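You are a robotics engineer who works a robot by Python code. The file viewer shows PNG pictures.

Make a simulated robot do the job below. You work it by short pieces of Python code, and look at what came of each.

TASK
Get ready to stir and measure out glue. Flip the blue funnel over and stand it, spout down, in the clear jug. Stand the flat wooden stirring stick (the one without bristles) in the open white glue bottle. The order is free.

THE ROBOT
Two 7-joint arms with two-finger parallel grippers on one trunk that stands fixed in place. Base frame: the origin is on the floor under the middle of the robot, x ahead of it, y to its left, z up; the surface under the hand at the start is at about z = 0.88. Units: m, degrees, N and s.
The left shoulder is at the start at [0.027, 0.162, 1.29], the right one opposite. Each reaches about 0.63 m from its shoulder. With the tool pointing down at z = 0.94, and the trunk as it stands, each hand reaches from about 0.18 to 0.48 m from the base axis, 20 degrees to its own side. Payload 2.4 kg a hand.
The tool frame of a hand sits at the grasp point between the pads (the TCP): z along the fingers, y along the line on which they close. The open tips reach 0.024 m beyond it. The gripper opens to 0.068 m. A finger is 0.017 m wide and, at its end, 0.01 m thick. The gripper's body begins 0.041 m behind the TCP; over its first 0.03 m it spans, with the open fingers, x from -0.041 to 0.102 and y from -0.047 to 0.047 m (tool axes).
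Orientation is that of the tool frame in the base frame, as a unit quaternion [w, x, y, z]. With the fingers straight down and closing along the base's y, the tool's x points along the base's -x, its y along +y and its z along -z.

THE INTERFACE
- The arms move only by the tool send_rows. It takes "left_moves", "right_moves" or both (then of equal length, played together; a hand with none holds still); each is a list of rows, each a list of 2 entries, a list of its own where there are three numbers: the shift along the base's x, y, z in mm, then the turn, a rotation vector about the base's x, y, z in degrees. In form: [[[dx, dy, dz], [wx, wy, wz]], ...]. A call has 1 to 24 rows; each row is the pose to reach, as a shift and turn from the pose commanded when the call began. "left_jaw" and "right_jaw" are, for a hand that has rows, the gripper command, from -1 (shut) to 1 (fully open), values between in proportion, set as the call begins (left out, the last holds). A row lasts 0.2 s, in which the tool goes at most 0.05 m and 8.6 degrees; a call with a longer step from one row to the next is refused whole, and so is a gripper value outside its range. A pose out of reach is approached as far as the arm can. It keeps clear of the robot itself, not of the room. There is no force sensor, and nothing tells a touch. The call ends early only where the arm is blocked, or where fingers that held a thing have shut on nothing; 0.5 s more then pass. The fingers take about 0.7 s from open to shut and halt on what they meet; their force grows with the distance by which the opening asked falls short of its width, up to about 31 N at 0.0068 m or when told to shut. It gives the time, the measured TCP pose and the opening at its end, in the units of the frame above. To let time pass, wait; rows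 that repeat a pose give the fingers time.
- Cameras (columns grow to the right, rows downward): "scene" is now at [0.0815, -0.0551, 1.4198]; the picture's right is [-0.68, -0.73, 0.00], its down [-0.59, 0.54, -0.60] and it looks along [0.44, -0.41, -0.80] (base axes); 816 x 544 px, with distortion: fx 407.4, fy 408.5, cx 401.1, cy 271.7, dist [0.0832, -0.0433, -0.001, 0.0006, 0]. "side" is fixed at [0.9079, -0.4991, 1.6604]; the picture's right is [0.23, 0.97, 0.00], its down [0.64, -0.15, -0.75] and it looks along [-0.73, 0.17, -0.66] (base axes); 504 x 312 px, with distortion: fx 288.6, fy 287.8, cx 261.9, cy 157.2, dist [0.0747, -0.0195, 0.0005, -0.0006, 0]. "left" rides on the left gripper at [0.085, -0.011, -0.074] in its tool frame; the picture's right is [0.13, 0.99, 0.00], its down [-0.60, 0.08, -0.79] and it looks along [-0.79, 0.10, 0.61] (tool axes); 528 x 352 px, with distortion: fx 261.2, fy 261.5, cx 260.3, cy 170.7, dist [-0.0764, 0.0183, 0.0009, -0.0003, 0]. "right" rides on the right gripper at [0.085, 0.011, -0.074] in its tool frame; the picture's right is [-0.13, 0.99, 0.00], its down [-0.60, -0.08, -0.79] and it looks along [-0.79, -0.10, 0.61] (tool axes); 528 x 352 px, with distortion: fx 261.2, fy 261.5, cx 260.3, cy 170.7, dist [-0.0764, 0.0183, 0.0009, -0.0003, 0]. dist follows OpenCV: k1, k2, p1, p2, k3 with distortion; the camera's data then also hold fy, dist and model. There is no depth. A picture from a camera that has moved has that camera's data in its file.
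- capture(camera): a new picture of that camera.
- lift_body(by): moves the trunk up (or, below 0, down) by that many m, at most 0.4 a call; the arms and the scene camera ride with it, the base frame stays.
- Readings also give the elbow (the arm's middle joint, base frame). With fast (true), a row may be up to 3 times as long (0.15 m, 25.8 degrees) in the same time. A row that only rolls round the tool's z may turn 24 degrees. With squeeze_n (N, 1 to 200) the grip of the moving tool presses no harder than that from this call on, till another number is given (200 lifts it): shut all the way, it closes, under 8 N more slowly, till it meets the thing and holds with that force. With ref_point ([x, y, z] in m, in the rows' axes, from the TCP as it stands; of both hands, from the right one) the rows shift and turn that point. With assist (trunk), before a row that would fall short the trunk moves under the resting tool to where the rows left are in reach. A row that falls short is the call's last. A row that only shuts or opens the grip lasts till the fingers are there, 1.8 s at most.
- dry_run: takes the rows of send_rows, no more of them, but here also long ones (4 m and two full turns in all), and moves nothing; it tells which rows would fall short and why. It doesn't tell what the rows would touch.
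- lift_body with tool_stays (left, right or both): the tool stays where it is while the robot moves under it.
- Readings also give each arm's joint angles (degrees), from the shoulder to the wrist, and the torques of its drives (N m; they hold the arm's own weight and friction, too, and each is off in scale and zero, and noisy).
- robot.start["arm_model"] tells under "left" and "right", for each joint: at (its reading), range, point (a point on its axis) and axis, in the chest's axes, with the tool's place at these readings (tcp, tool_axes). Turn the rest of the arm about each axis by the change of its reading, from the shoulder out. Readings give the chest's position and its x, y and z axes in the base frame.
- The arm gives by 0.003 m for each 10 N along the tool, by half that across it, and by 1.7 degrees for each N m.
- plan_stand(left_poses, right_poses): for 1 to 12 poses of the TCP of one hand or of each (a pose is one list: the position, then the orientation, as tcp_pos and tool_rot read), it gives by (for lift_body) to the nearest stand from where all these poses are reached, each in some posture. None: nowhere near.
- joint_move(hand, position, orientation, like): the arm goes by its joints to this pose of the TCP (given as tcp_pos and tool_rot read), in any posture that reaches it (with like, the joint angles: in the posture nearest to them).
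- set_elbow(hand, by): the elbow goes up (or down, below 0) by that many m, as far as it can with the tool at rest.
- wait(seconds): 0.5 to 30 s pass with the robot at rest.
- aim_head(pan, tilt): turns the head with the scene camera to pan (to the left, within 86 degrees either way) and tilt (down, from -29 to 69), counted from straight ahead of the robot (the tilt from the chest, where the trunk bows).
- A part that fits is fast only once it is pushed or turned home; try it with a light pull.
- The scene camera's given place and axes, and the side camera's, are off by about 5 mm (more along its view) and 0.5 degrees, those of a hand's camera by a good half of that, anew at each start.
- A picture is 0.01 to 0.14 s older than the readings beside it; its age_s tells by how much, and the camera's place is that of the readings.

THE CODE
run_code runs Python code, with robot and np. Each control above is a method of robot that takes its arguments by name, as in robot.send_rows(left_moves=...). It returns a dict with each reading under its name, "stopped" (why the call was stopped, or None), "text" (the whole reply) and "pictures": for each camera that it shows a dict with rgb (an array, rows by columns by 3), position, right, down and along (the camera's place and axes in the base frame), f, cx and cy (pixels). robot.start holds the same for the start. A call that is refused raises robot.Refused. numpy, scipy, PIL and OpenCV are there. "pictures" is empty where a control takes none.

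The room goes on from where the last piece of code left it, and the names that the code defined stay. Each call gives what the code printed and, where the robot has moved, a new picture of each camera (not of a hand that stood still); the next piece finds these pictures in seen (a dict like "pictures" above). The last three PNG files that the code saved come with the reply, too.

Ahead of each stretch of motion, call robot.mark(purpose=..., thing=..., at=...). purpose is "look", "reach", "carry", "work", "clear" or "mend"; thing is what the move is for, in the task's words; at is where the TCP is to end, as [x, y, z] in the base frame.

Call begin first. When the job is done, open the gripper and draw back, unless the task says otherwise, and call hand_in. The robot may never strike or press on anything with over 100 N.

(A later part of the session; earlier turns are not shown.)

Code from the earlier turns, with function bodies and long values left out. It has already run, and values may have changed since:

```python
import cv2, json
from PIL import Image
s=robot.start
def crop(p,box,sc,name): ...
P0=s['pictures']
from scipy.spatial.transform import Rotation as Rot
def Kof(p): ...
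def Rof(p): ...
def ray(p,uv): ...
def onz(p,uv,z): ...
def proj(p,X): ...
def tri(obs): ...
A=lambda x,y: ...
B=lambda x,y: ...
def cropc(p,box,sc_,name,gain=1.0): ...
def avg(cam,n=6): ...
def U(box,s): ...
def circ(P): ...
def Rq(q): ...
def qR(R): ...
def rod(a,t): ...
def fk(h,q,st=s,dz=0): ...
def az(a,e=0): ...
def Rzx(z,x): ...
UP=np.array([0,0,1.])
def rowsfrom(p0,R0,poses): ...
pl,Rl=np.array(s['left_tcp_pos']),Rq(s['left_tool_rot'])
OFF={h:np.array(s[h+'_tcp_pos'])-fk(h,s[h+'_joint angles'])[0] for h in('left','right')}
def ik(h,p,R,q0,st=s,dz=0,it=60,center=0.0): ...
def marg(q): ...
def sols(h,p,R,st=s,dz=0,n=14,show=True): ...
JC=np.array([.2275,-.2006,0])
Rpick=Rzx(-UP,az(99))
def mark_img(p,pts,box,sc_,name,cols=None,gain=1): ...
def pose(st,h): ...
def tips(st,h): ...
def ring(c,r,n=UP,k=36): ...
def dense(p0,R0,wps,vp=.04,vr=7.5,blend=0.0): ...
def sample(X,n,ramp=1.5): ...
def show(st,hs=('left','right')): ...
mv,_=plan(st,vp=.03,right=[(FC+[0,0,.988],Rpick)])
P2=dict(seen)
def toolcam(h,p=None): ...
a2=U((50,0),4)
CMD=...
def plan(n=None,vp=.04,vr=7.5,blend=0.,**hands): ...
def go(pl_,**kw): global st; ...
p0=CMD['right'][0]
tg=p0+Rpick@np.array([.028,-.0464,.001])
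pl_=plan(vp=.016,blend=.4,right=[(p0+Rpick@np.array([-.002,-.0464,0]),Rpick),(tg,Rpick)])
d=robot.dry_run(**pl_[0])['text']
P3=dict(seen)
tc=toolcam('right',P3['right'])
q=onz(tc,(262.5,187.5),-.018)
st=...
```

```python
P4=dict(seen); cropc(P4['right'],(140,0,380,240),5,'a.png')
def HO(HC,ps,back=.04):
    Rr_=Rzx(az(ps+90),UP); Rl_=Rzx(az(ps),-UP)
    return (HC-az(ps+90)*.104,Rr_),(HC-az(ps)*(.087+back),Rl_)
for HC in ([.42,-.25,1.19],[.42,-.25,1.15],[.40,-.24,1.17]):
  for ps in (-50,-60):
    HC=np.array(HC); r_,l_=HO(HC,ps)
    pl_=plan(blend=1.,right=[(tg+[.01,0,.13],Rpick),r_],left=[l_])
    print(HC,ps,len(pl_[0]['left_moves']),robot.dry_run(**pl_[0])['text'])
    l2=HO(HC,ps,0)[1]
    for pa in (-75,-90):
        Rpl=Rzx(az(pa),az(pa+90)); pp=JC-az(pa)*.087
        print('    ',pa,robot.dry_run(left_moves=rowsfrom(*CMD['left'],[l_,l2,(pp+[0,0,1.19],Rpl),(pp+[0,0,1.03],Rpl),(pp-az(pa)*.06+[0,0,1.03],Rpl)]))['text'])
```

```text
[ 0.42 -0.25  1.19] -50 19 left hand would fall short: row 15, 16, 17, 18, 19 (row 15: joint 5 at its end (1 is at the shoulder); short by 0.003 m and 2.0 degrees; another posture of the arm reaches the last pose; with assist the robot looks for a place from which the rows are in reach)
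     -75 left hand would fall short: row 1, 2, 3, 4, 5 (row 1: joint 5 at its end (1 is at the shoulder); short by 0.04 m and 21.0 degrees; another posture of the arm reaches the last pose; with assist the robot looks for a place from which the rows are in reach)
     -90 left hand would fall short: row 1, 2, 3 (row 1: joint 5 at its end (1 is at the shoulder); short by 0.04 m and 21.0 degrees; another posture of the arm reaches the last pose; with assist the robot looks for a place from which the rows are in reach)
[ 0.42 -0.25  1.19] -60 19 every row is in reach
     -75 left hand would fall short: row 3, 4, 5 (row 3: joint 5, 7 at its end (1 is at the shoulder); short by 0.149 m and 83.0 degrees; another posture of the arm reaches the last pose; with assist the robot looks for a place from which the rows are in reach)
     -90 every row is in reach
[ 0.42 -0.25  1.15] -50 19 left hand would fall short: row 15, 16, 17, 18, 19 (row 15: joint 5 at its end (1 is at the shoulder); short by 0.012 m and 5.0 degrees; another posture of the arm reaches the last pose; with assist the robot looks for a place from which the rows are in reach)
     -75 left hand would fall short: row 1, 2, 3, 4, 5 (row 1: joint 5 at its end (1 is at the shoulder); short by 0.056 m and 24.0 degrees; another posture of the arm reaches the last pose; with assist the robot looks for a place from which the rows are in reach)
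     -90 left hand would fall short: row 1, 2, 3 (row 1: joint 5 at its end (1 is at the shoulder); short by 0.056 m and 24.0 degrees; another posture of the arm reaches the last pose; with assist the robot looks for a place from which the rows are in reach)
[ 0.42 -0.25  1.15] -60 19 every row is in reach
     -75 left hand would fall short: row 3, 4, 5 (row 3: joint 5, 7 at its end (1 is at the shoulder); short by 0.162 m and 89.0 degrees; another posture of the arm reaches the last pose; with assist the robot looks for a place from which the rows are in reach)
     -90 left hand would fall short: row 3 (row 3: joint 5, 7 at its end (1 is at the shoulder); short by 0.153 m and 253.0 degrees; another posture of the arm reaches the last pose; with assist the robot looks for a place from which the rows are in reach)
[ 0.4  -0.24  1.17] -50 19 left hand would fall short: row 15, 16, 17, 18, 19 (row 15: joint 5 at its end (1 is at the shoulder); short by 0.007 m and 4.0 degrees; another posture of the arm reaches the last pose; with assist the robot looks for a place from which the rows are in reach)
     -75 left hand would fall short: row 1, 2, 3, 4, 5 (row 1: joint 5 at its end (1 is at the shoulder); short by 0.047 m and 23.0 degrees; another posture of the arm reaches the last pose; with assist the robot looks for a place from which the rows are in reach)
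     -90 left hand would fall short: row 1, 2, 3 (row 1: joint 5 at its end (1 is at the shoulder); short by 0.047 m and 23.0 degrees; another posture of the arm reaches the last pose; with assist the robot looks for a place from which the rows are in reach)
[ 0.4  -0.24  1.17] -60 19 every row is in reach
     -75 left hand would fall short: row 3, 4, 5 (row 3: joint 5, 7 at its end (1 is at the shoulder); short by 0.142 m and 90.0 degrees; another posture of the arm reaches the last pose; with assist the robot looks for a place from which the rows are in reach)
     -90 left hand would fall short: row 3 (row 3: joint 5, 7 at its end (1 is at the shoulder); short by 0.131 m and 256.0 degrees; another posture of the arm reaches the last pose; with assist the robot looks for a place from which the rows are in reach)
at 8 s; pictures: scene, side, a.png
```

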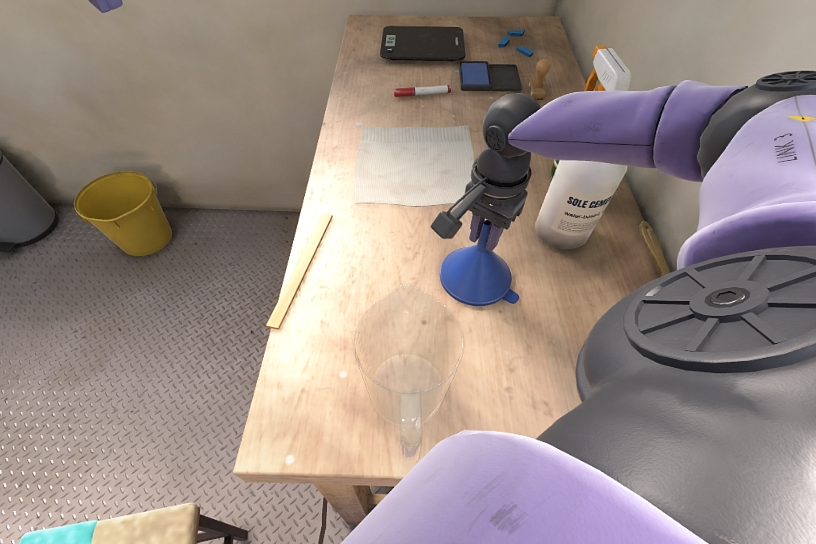

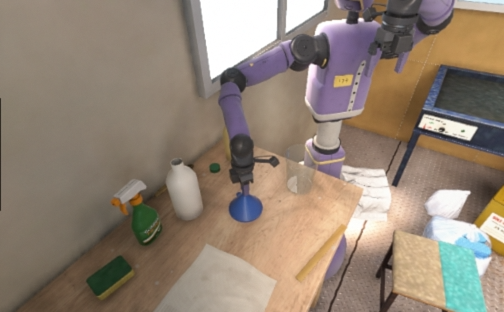

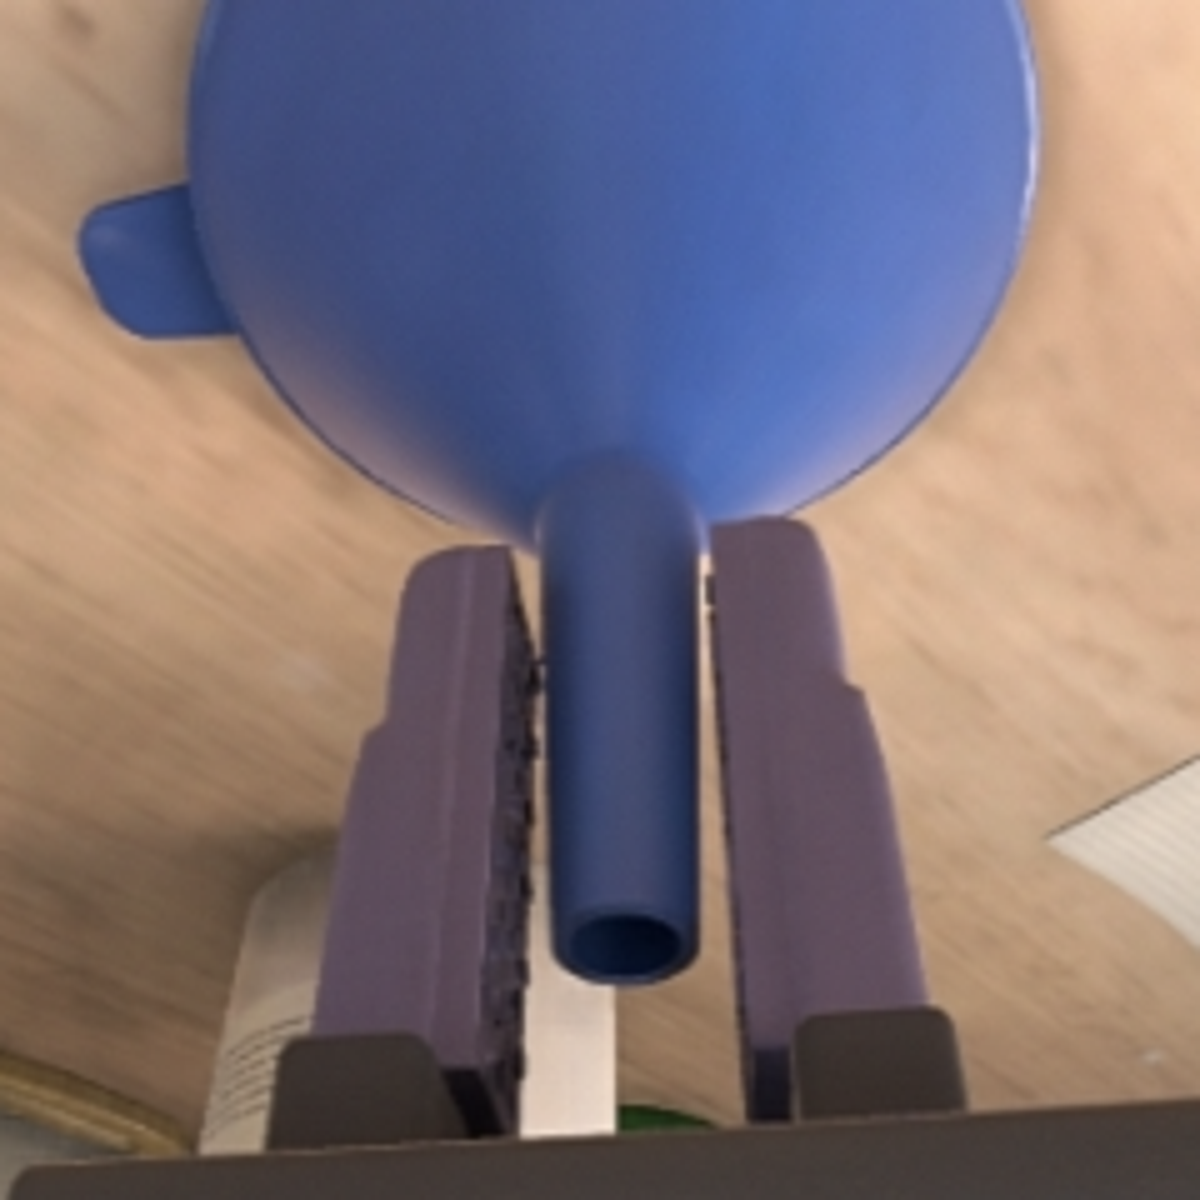

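```python
HC=np.array([.42,-.25,1.17]); ps=-55
r_,l_=HO(HC,ps,.06)
ql,e=ik('left',*l_,[55,12,-79,100,-9,-24,69],st); print(ql,e)
q0=np.array(st['left_joint angles'])
for t in np.linspace(0,1,9):
    p,R,pts,_=fk('left',q0+(ql-q0)*t,st); print(p+OFF['left'],R[:,2].round(2),R[:,0].round(2),pts[3].round(2))
pl_=plan(vp=.035,vr=7,blend=1.,right=[(tg+[.01,0,.13],Rpick),r_])
for p,R in pl_[1]['right']: print((p+R[:,2]*.104).round(3),end=' ')
d=robot.dry_run(**pl_[0])['text'];print(d)
if d.startswith('every'):
    robot.mark(purpose='carry',thing='blue funnel',at=r_[0].tolist())
    go(pl_)
```

```text
[ 48.9885  21.5465 -76.7813 118.1669 -17.2987 -34.694   65.9968] 5.568063942477657e-07
[ 0.325  -0.0615  1.362 ] [ 0.  0. -1.] [-1.  0. -0.] [0.22 0.11 1.43]
[ 0.3267 -0.1073  1.3182] [-0.13 -0.3  -0.95] [-0.94 -0.27  0.21] [0.24 0.13 1.4 ]
[ 0.3161 -0.1472  1.2914] [-0.26 -0.57 -0.78] [-0.68 -0.46  0.57] [0.26 0.14 1.36]
[ 0.3043 -0.1763  1.2803] [-0.34 -0.78 -0.52] [-0.19 -0.49  0.85] [0.27 0.15 1.32]
[ 0.3004 -0.1917  1.2777] [-0.31 -0.92 -0.23] [ 0.42 -0.35  0.84] [0.27 0.17 1.28]
[ 0.3075 -0.1931  1.273 ] [-0.16 -0.99  0.03] [ 0.89 -0.13  0.43] [0.26 0.18 1.24]
[ 0.3221 -0.1817  1.2561] [ 0.08 -0.98  0.17] [ 0.98  0.04 -0.22] [0.25 0.2  1.2 ]
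[ 0.3352 -0.1598  1.2214] [ 0.35 -0.92  0.16] [ 0.61  0.1  -0.78] [0.23 0.21 1.17]
[ 0.3357 -0.1296  1.17  ] [ 0.57 -0.82  0.  ] [-0. -0. -1.] [0.2  0.23 1.14]
[ 0.29  -0.413  0.898] [ 0.292 -0.413  0.929] [ 0.295 -0.412  0.962] [ 0.298 -0.409  0.99 ] [ 0.303 -0.401  1.009] [ 0.309 -0.388  1.019] [ 0.317 -0.373  1.026] [ 0.324 -0.358  1.032] [ 0.332 -0.343  1.04 ] [ 0.341 -0.33   1.048] [ 0.349 -0.317  1.058] [ 0.358 -0.305  1.068] [ 0.366 -0.294  1.079] [ 0.375 -0.284  1.091] [ 0.383 -0.276  1.103] [ 0.391 -0.268  1.115] [ 0.398 -0.262  1.128] [ 0.406 -0.257  1.141] [ 0.412 -0.253  1.153] [ 0.418 -0.251  1.165] [ 0.42 -0.25  1.17] every row is in reach
right err mm [-0.1  1.4  0.3] deg [-0.07  0.23 -0.1 ]
t 12.7 stopped None
right [0.3347, -0.3083, 1.1703] [-0.212, 0.676, 0.212, 0.673] w 0.0167 q [139.2, 118.2, -145.9, 107.5, 163.4, -34.5, 81.9] tau [1.6, -6.05, 4.31, 1.57, 0.48, -0.07, 0.02] elb [-0.0223, -0.3808, 1.1974]
at 13 s; pictures: scene, right, side
```

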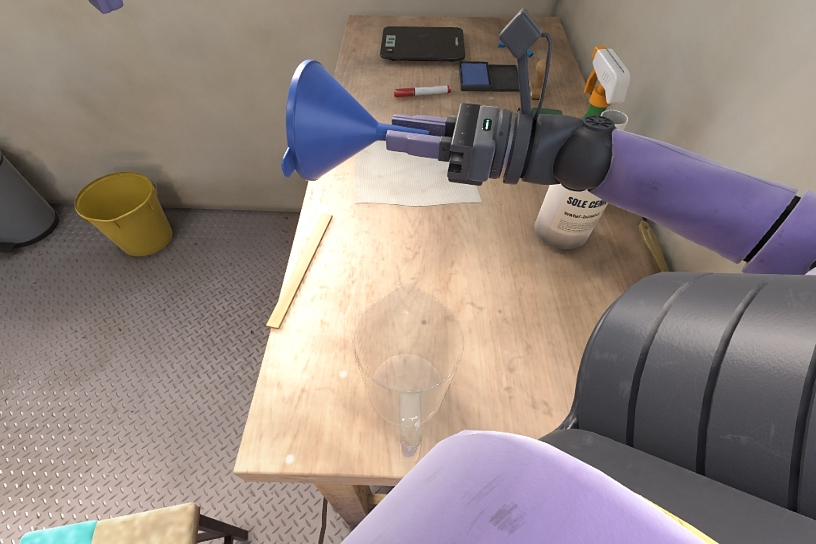

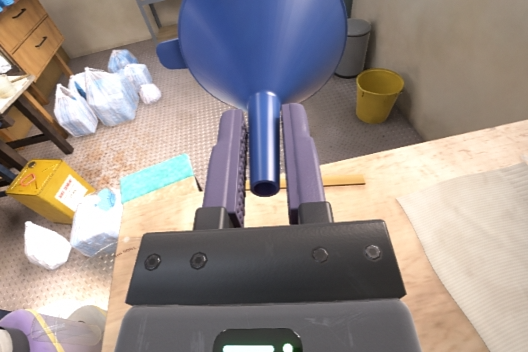

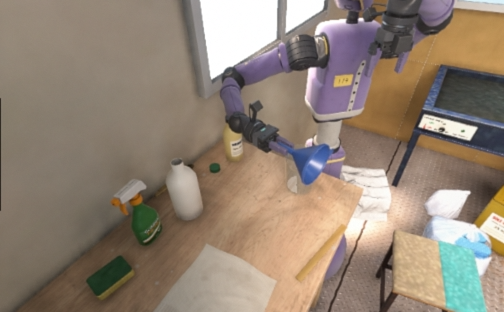

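```python
P5=dict(seen); st5=st
def funnel_pts(c_,ax_,tb):
    # c_: rim centre, ax_: toward spout, tb: tab direction
    w=np.cross(ax_,tb)
    return ring(c_,.057,ax_)+[c_+ax_*.123,c_+ax_*.07]+[c_+tb*a_+w*b_ for a_,b_ in [(.056,.0115),(.056,-.0115),(.073,.009),(.073,-.009),(.0765,0)]]
pR,RR=pose(st,'right')
fc=pR+RR@np.array([.0005,0,.105]); print(fc)
pts=funnel_pts(fc,-RR[:,2],-RR[:,1])+tips(st,'right')
mark_img(P5['scene'],pts,(265,45,465,200),6,'a.png')
mark_img(P5['right'],pts,(140,0,380,200),5,'b.png')
mark_img(P5['side'],pts,(255,125,345,195),10,'c.png')
```

```text
[ 0.4208 -0.2482  1.1704]
at 13 s; pictures: a.png, b.png, c.png
```

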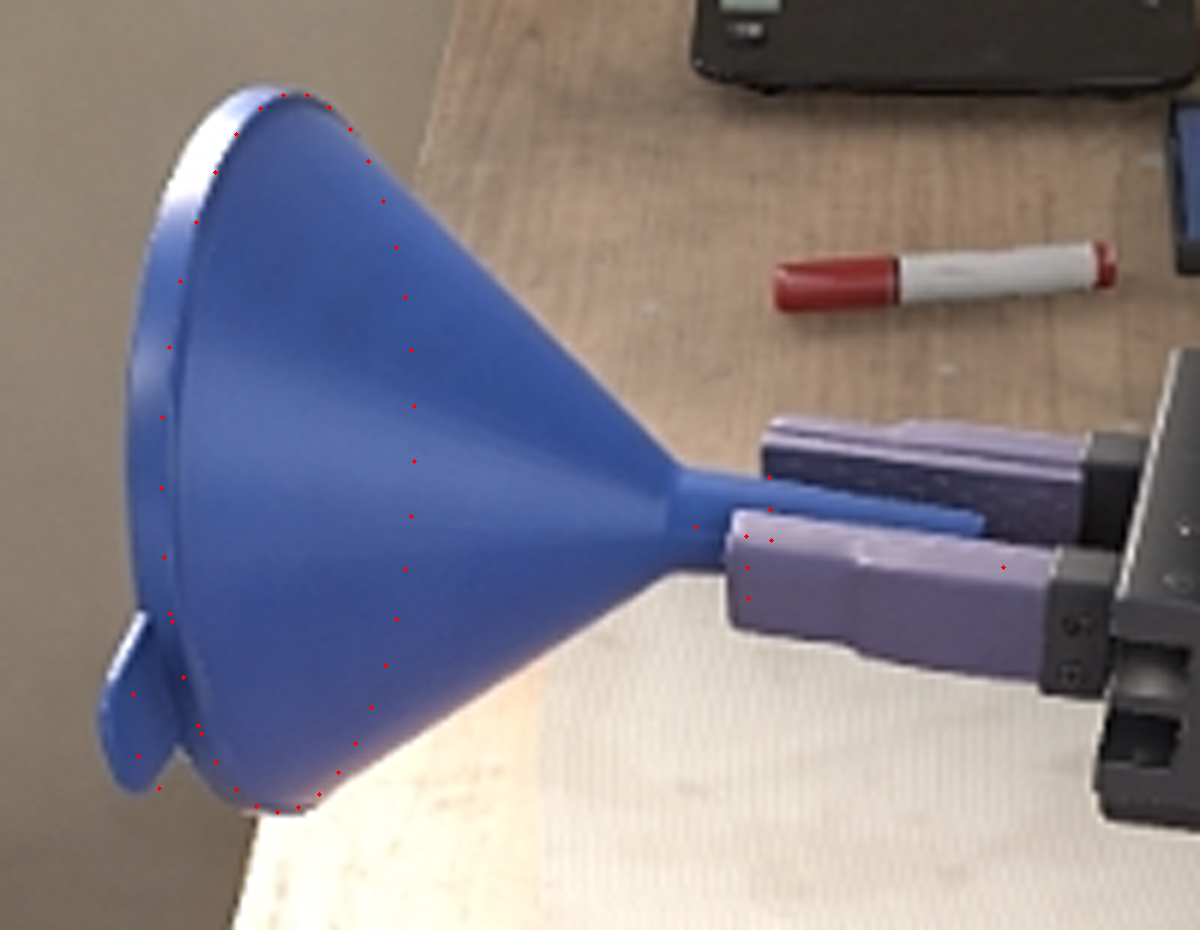

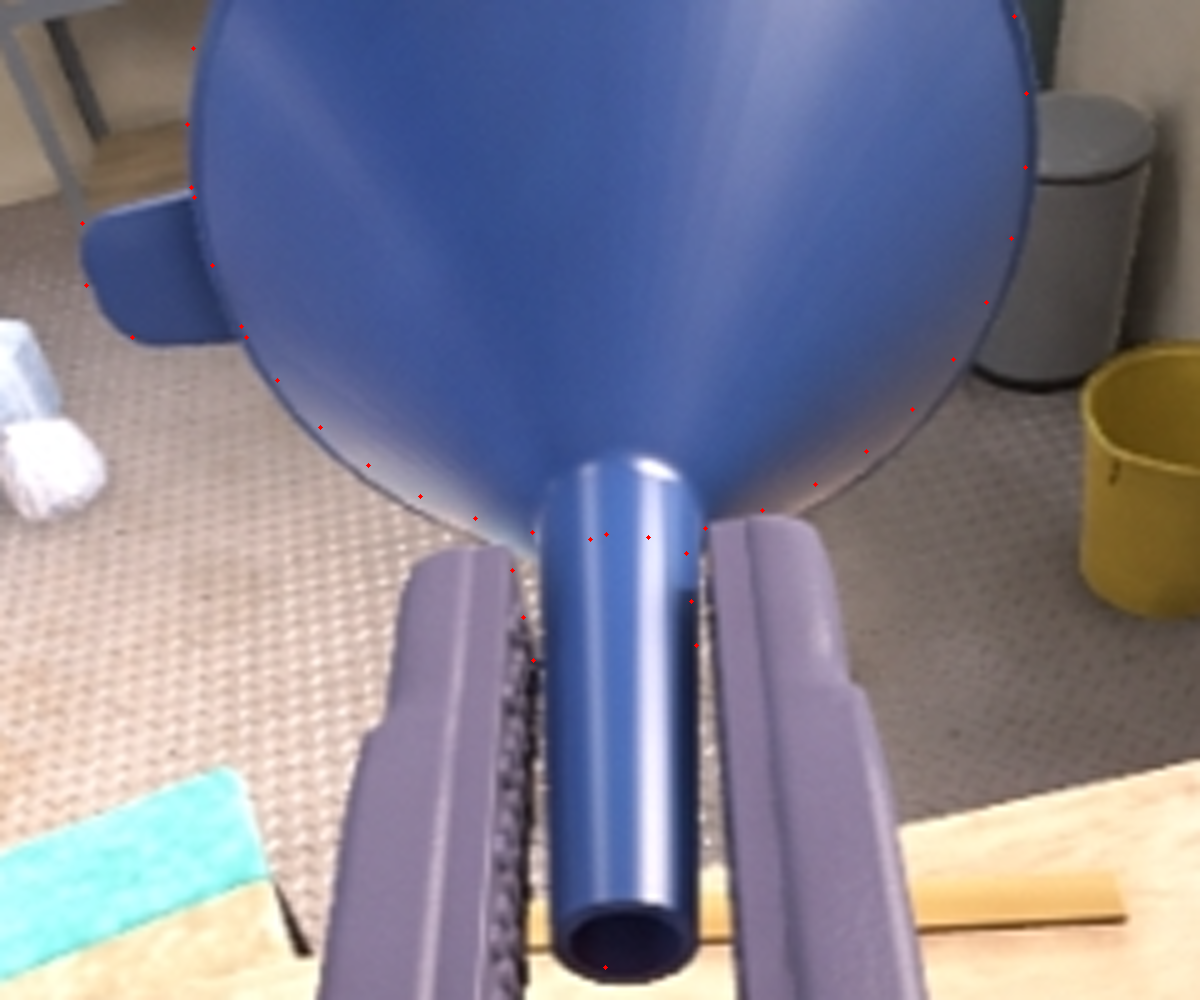

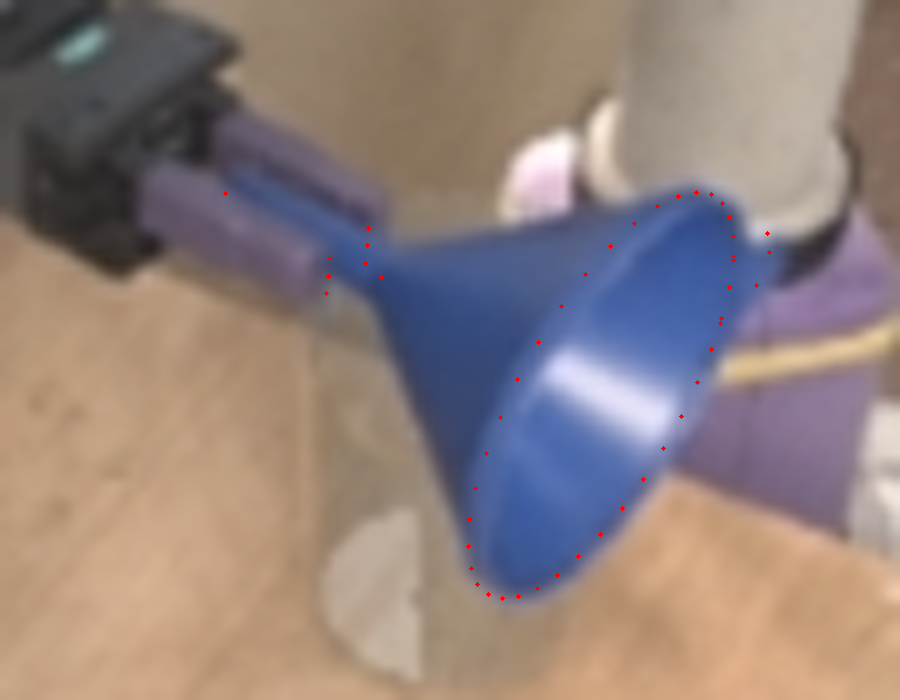

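```python
fc=pR+RR@np.array([0,0,.107])
RHl=Rzx(az(ps),-UP); pg=fc-az(ps)*.087
robot.mark(purpose='reach',thing='blue funnel',at=pg.tolist())
pp=pg-az(ps)*.05
st=robot.joint_move(hand='left',position=pp.tolist(),orientation=qR(RHl),like=[52,20,-79,116,-17,-35,68]); show(st)
CMD['left']=(pp,RHl); print(pp)
```

```text
t 16.2 stopped None
left [0.344, -0.1368, 1.1687] [0.627, 0.326, 0.627, -0.328] w 0.068 q [65.1, 21.0, -92.3, 113.3, -29.1, -38.1, 92.0] tau [7.35, 0.14, 3.58, 1.87, -0.35, -0.03, 0.03] elb [0.2344, 0.2239, 1.1865]
right [0.3352, -0.3091, 1.1715] [-0.212, 0.677, 0.213, 0.672] w 0.0167 q [139.1, 118.0, -145.7, 107.5, 163.5, -34.5, 82.0] tau [2.2, -5.04, 3.84, 1.03, 0.52, -0.21, -0.05] elb [-0.0223, -0.3808, 1.1974]
[ 0.3439 -0.1349  1.1699]
at 16 s; pictures: scene, right, left, side
```

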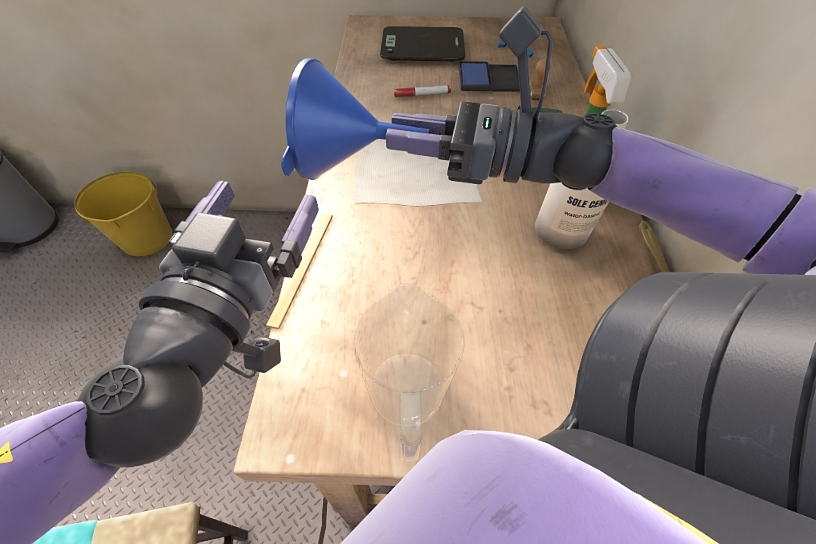

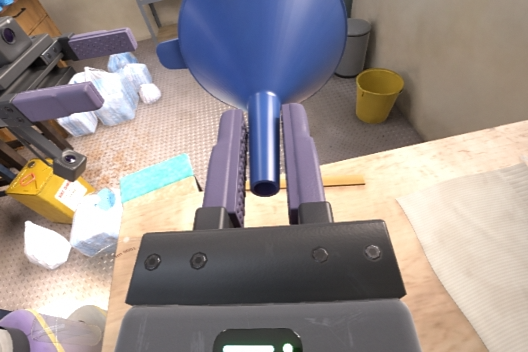

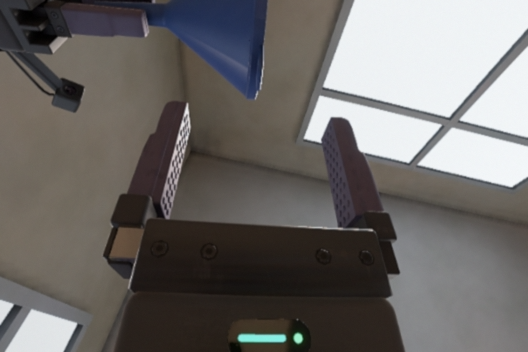

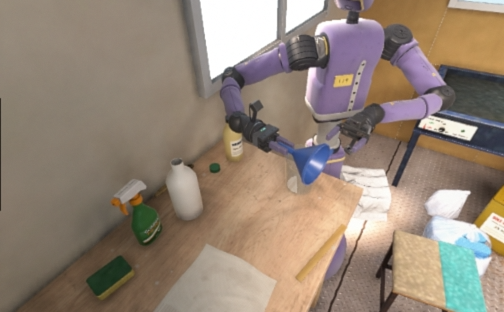

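```python
P6=dict(seen); st6=st
pR,RR=pose(st,'right'); fc=pR+RR@np.array([0,0,.107])
pts=funnel_pts(fc,-RR[:,2],-RR[:,1])+tips(st,'right')+tips(st,'left')
mark_img(P6['scene'],pts,(190,120,340,250),8,'a.png')
mark_img(P6['right'],pts,(50,0,210,130),8,'b.png')
mark_img(P6['left'],pts,(120,0,370,170),5,'c.png')
```

```text
at 16 s; pictures: a.png, b.png, c.png
```

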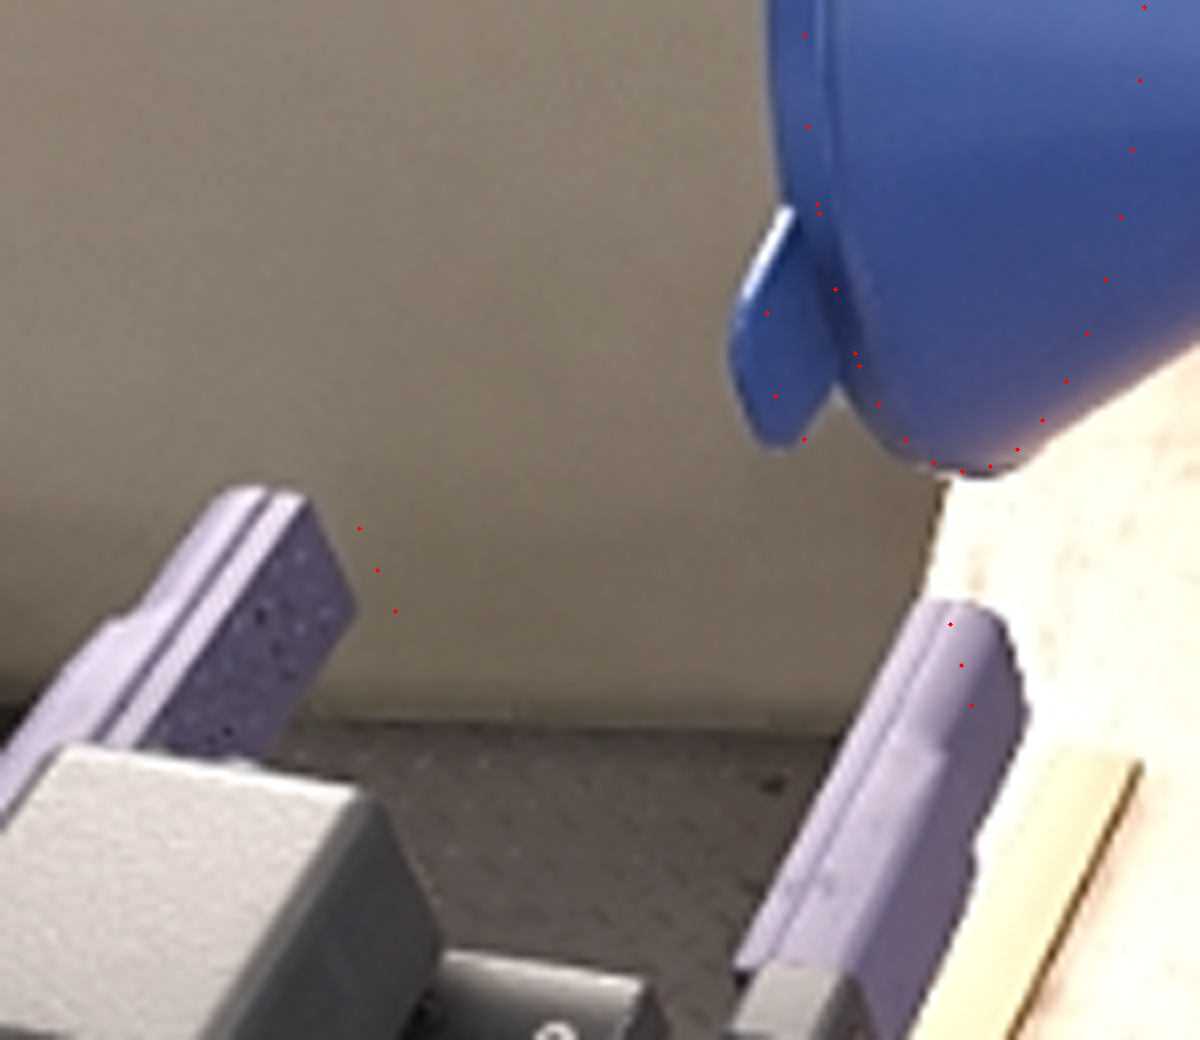

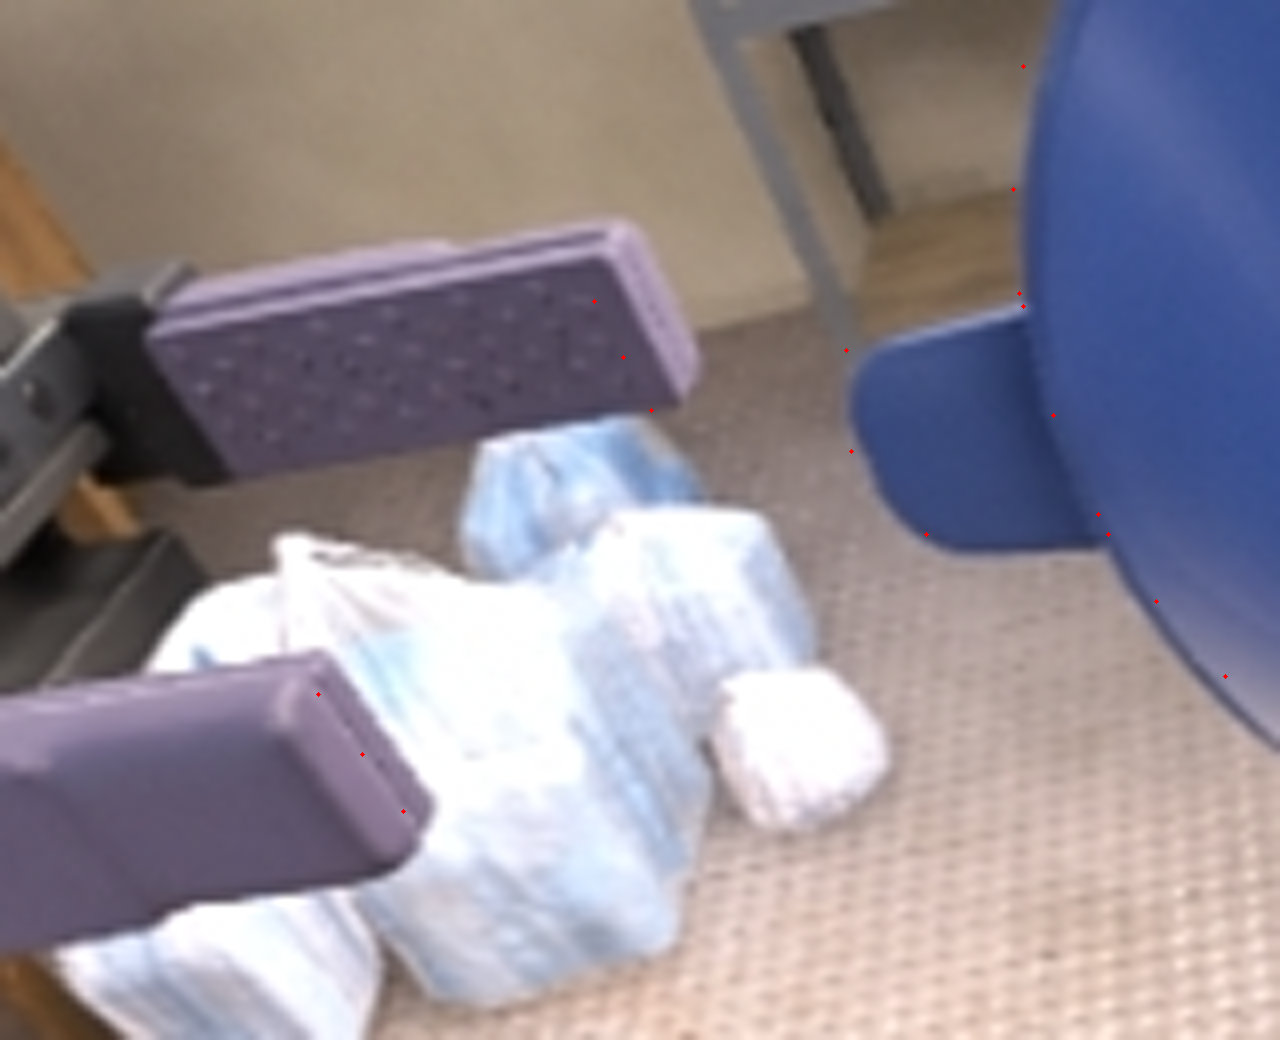

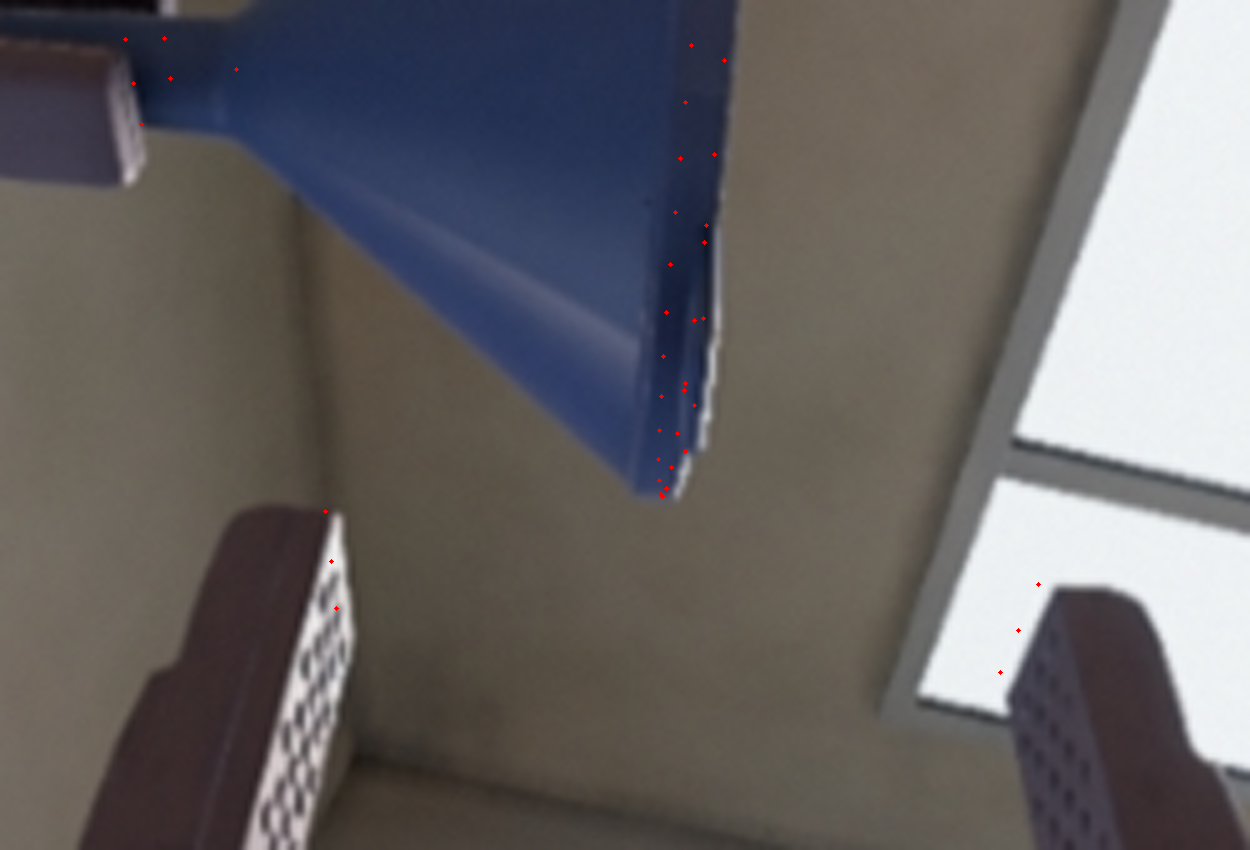

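```python
a_=U((190,120),8); b_=U((50,0),8); c_=U((120,0),5); S6,R6,L6=P6['scene'],P6['right'],P6['left']
pL,RL=pose(st,'left'); T=lambda X:RL.T@(X-pL)
F={'farfinger top':(a_(303,497),b_(603,252)),'farfinger bot':(a_(357,610),b_(680,402)),'nearfinger top':(a_(921,598),b_(322,650)),
 'tab base top':(a_(790,208),b_(1024,308)),'tab base bot':(a_(836,386),b_(1106,545)),'tab end':(a_(738,395),b_(868,470))}
for k,(u,v) in F.items():
    X,e=tri([(S6,u),(R6,v)]); print(k,T(X),e)
tl=toolcam('left',L6)
def onx(p,uv,x):
    o,d=ray(p,uv); return o+d*(x-o[0])/d[0]
print([onx(tl,c_(*q),x) for q,x in [((337,513),.0083),((1057,589),.0083),((354,640),-.0083),((1008,700),-.0083)]])
print([onx(tl,c_(*q),x) for q,x in [((697,447),-.007),((711,235),.0115),((708,340),.009)]])
print(T(fc),T(CMD['left'][0]))
```

```text
farfinger top [-0.0087  0.0397  0.0244] [0.0002, 0.0002]
farfinger bot [0.0078 0.0394 0.0246] [0.0002, 0.0002]
nearfinger top [-0.0083 -0.0311  0.0246] [0.0002, 0.0002]
tab base top [-0.0119  0.0041  0.0795] [0.0009, 0.0009]
tab base bot [0.0121 0.004  0.0786] [0.0002, 0.0002]
tab end [0.0003 0.0051 0.0594] [0.0016, 0.0016]
[array([ 0.0083, -0.0343,  0.02  ]), array([0.0083, 0.0322, 0.0198]), array([-0.0083, -0.0343,  0.0211]), array([-0.0083,  0.0329,  0.0214])]
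[array([-0.007 , -0.0003,  0.0574]), array([ 0.0115, -0.001 ,  0.0724]), array([ 0.009 , -0.001 ,  0.0541])]
[-0.0019  0.0012  0.1361] [-0.0012  0.001  -0.0017]
at 16 s; pictures: none, as the robot has not moved
```

```python
pg=CMD['left'][0]+RHl@np.array([.0004,-.0002,.048])
robot.mark(purpose='reach',thing='blue funnel',at=pg.tolist())
go(plan(vp=.018,left=[(pg,RHl)]),left_jaw=-.4)
```

```text
left err mm [ 1.1 -0.4  0.7] deg [-0.03  0.29  0.09]
t 18.1 stopped None
left [0.3723, -0.1747, 1.1702] [0.626, 0.325, 0.629, -0.327] w 0.02 q [66.3, 11.4, -90.3, 99.8, -27.0, -33.7, 92.0] tau [7.62, -1.06, 3.95, 1.23, -0.35, 0.14, 0.06] elb [0.2454, 0.1821, 1.1901]
at 18 s; pictures: scene, left, side
```

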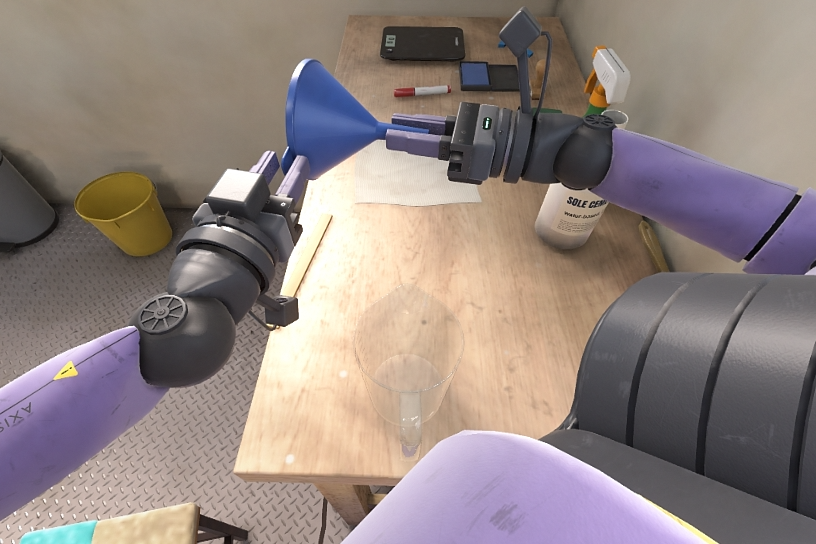

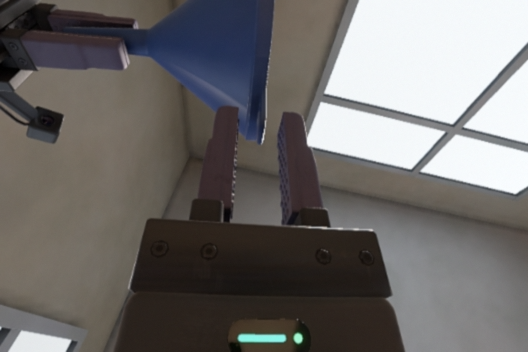

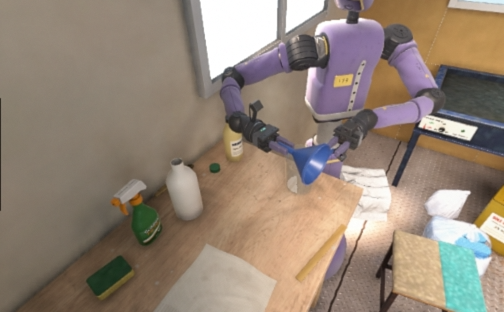

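```python
cap=lambda c:robot.capture(camera=c)['pictures'][c]
rb=cap('right')
st=robot.send_rows(left_moves=[[[0,0,0],[0,0,0]]],left_jaw=-1); show(st); print(st['text'])
ra=cap('right')
Image.fromarray(cv2.resize(np.hstack([rb['rgb'][0:130,90:230],ra['rgb'][0:130,90:230]]),None,fx=5,fy=5,interpolation=cv2.INTER_CUBIC)).save('a.png')
cropc(cap('scene'),(240,120,340,220),9,'b.png'); cropc(cap('left'),(190,50,330,230),6,'c.png')
```

```text
t 18.8 stopped None
left [0.3725, -0.1745, 1.1704] [0.625, 0.325, 0.63, -0.328] w 0.0014 q [66.4, 11.5, -90.3, 99.9, -26.8, -33.8, 92.0] tau [6.86, -1.62, 3.72, 1.56, -0.38, 0.14, -0.02] elb [0.2454, 0.1821, 1.1901]
right [0.3349, -0.3093, 1.1712] [-0.213, 0.675, 0.214, 0.673] w 0.0168 q [139.1, 118.1, -145.7, 107.6, 163.4, -34.5, 81.9] tau [2.4, -5.24, 3.92, 1.6, 0.49, -0.19, -0.03] elb [-0.0223, -0.3808, 1.1974]
time: 18.8
left_tcp_pos: [0.3725, -0.1745, 1.1704]
left_tool_rot: [0.625, 0.325, 0.63, -0.328]
left_grip_width: 0.0014
left_joint angles: [66.4, 11.5, -90.3, 99.9, -26.8, -33.8, 92.0]
left_joint torques: [6.86, -1.62, 3.72, 1.56, -0.38, 0.14, -0.02]
left_elbow: [0.2454, 0.1821, 1.1901]
right_tcp_pos: [0.3349, -0.3093, 1.1712]
right_tool_rot: [-0.213, 0.675, 0.214, 0.673]
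right_grip_width: 0.0168
right_joint angles: [139.1, 118.1, -145.7, 107.6, 163.4, -34.5, 81.9]
right_joint torques: [2.4, -5.24, 3.92, 1.6, 0.49, -0.19, -0.03]
right_elbow: [-0.0223, -0.3808, 1.1974]
left joints allow a turn about the tool's z of: [330.0, -190.0]
trunk travel left (down, up): [-0.503, 0.347]
chest position: [0.0114, -0.0034, 1.2897]
chest axes: [[0.9995, 0.0001, -0.0324], [0.0, 1.0, 0.0025], [0.0324, -0.0025, 0.9995]]
head pan, tilt: [-42.7, 52.8]
at 19 s; pictures: scene, right, left, side, a.png, b.png, c.png
```

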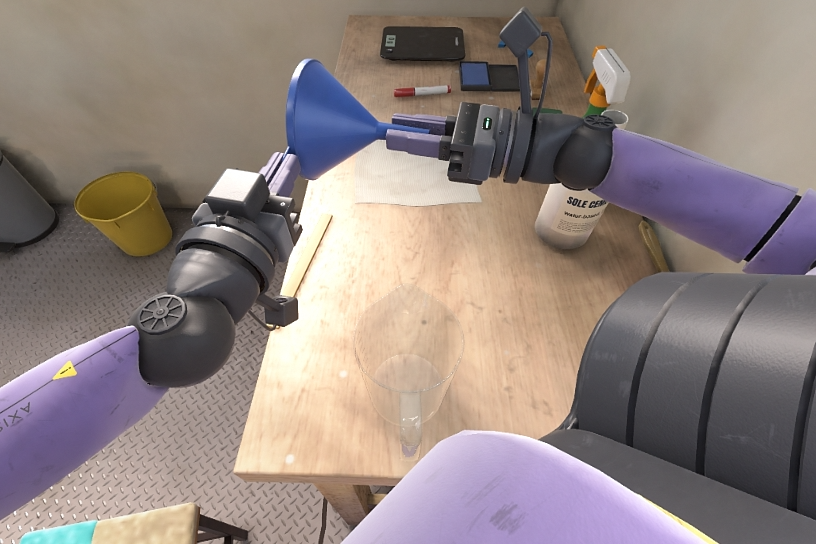

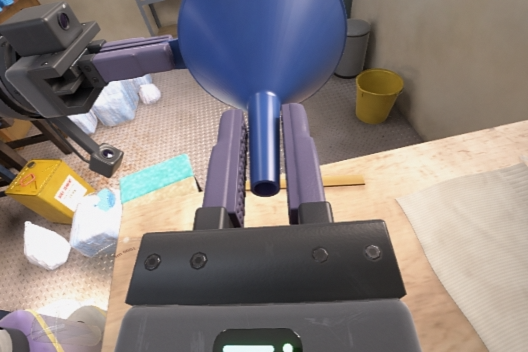

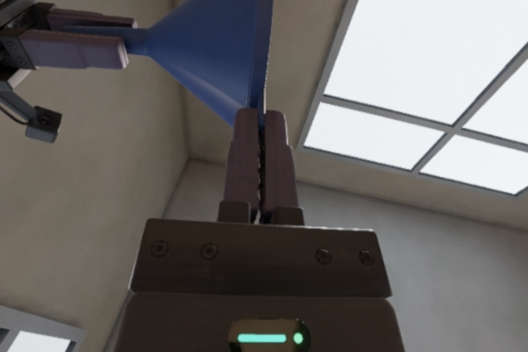

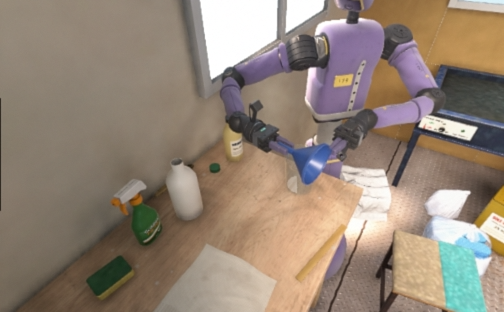

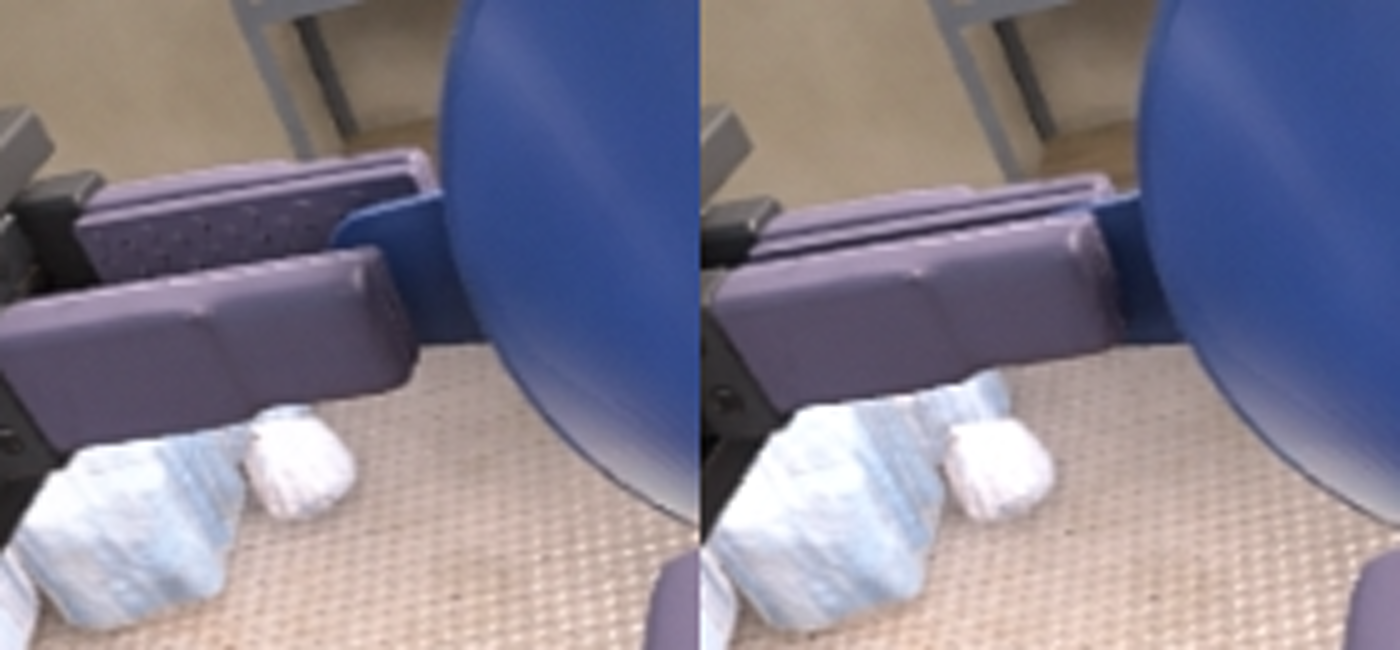

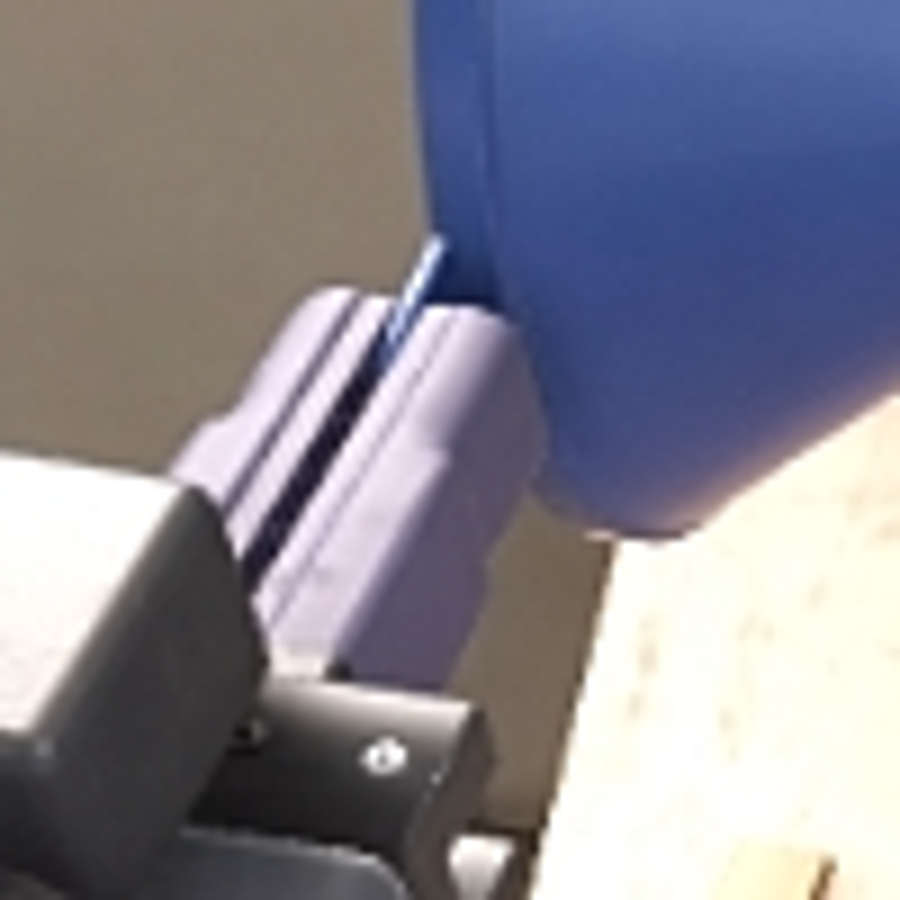

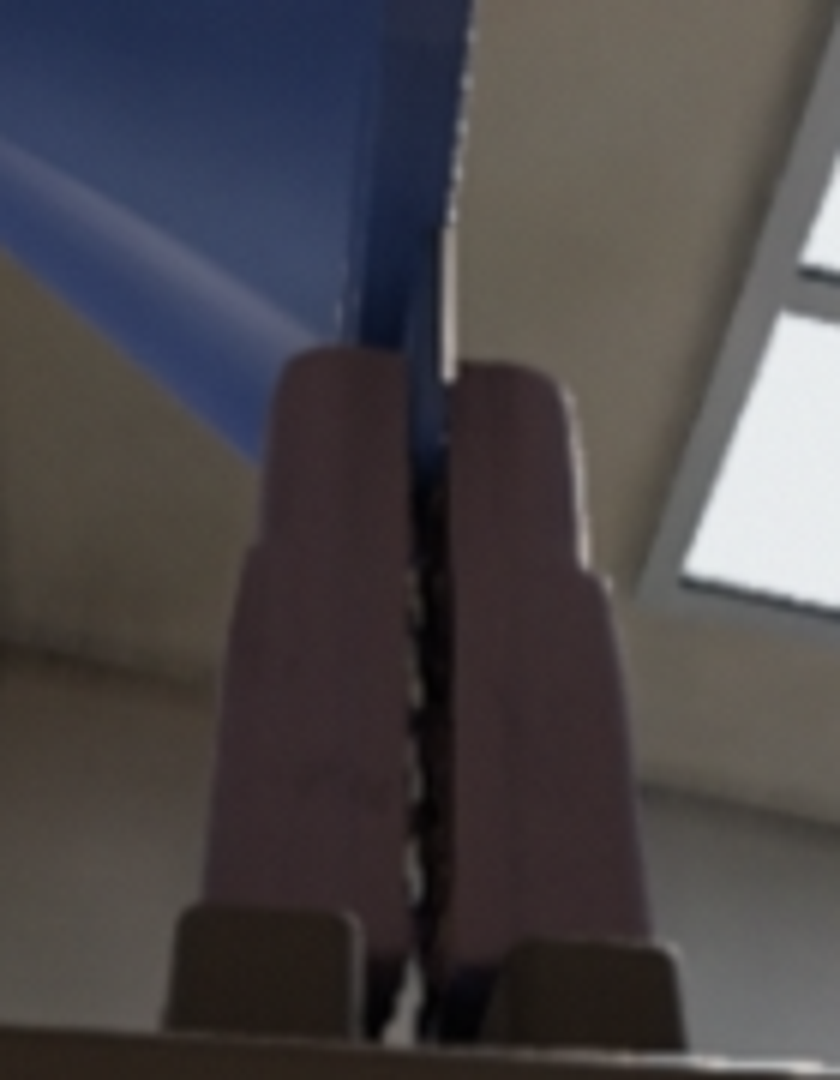

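```python
Lref=seen['left']
pb=CMD['right'][0]-CMD['right'][1][:,2]*.065
pl_=plan(vp=.025,right=[(pb,CMD['right'][1])]); d=robot.dry_run(**pl_[0])['text'];print(d)
for pa in (-80,-90):
    Rpl=Rzx(az(pa),az(pa+90)); pp=JC-az(pa)*.0875
    print(pa,robot.dry_run(left_moves=rowsfrom(*CMD['left'],[(pp+[0,0,1.18],Rpl),(pp+[0,0,1.03],Rpl),(pp-az(pa)*.06+[0,0,1.03],Rpl)]))['text'])
if d.startswith('every'):
    robot.mark(purpose='clear',thing='blue funnel',at=pb.tolist())
    st=robot.send_rows(right_moves=[[[0,0,0],[0,0,0]]],right_jaw=.3,squeeze_n=200); print(st['right_grip_width'],st['left_grip_width'])
    if st['left_grip_width']>.0008: go(pl_); print(st['left_grip_width'])
```

```text
every row is in reach
-80 every row is in reach
-90 every row is in reach
0.044 0.0014
right err mm [ 0.1  1.2 -0. ] deg [-0.1   0.31  0.08]
t 20.6 stopped None
right [0.2817, -0.3457, 1.17] [-0.213, 0.676, 0.213, 0.672] w 0.044 q [135.1, 131.1, -132.0, 105.3, 151.1, -50.8, 91.7] tau [0.06, -4.78, 3.9, 1.27, 0.67, -0.08, -0.06] elb [-0.0664, -0.3554, 1.1765]
0.0013
at 21 s; pictures: scene, right, left, side
```

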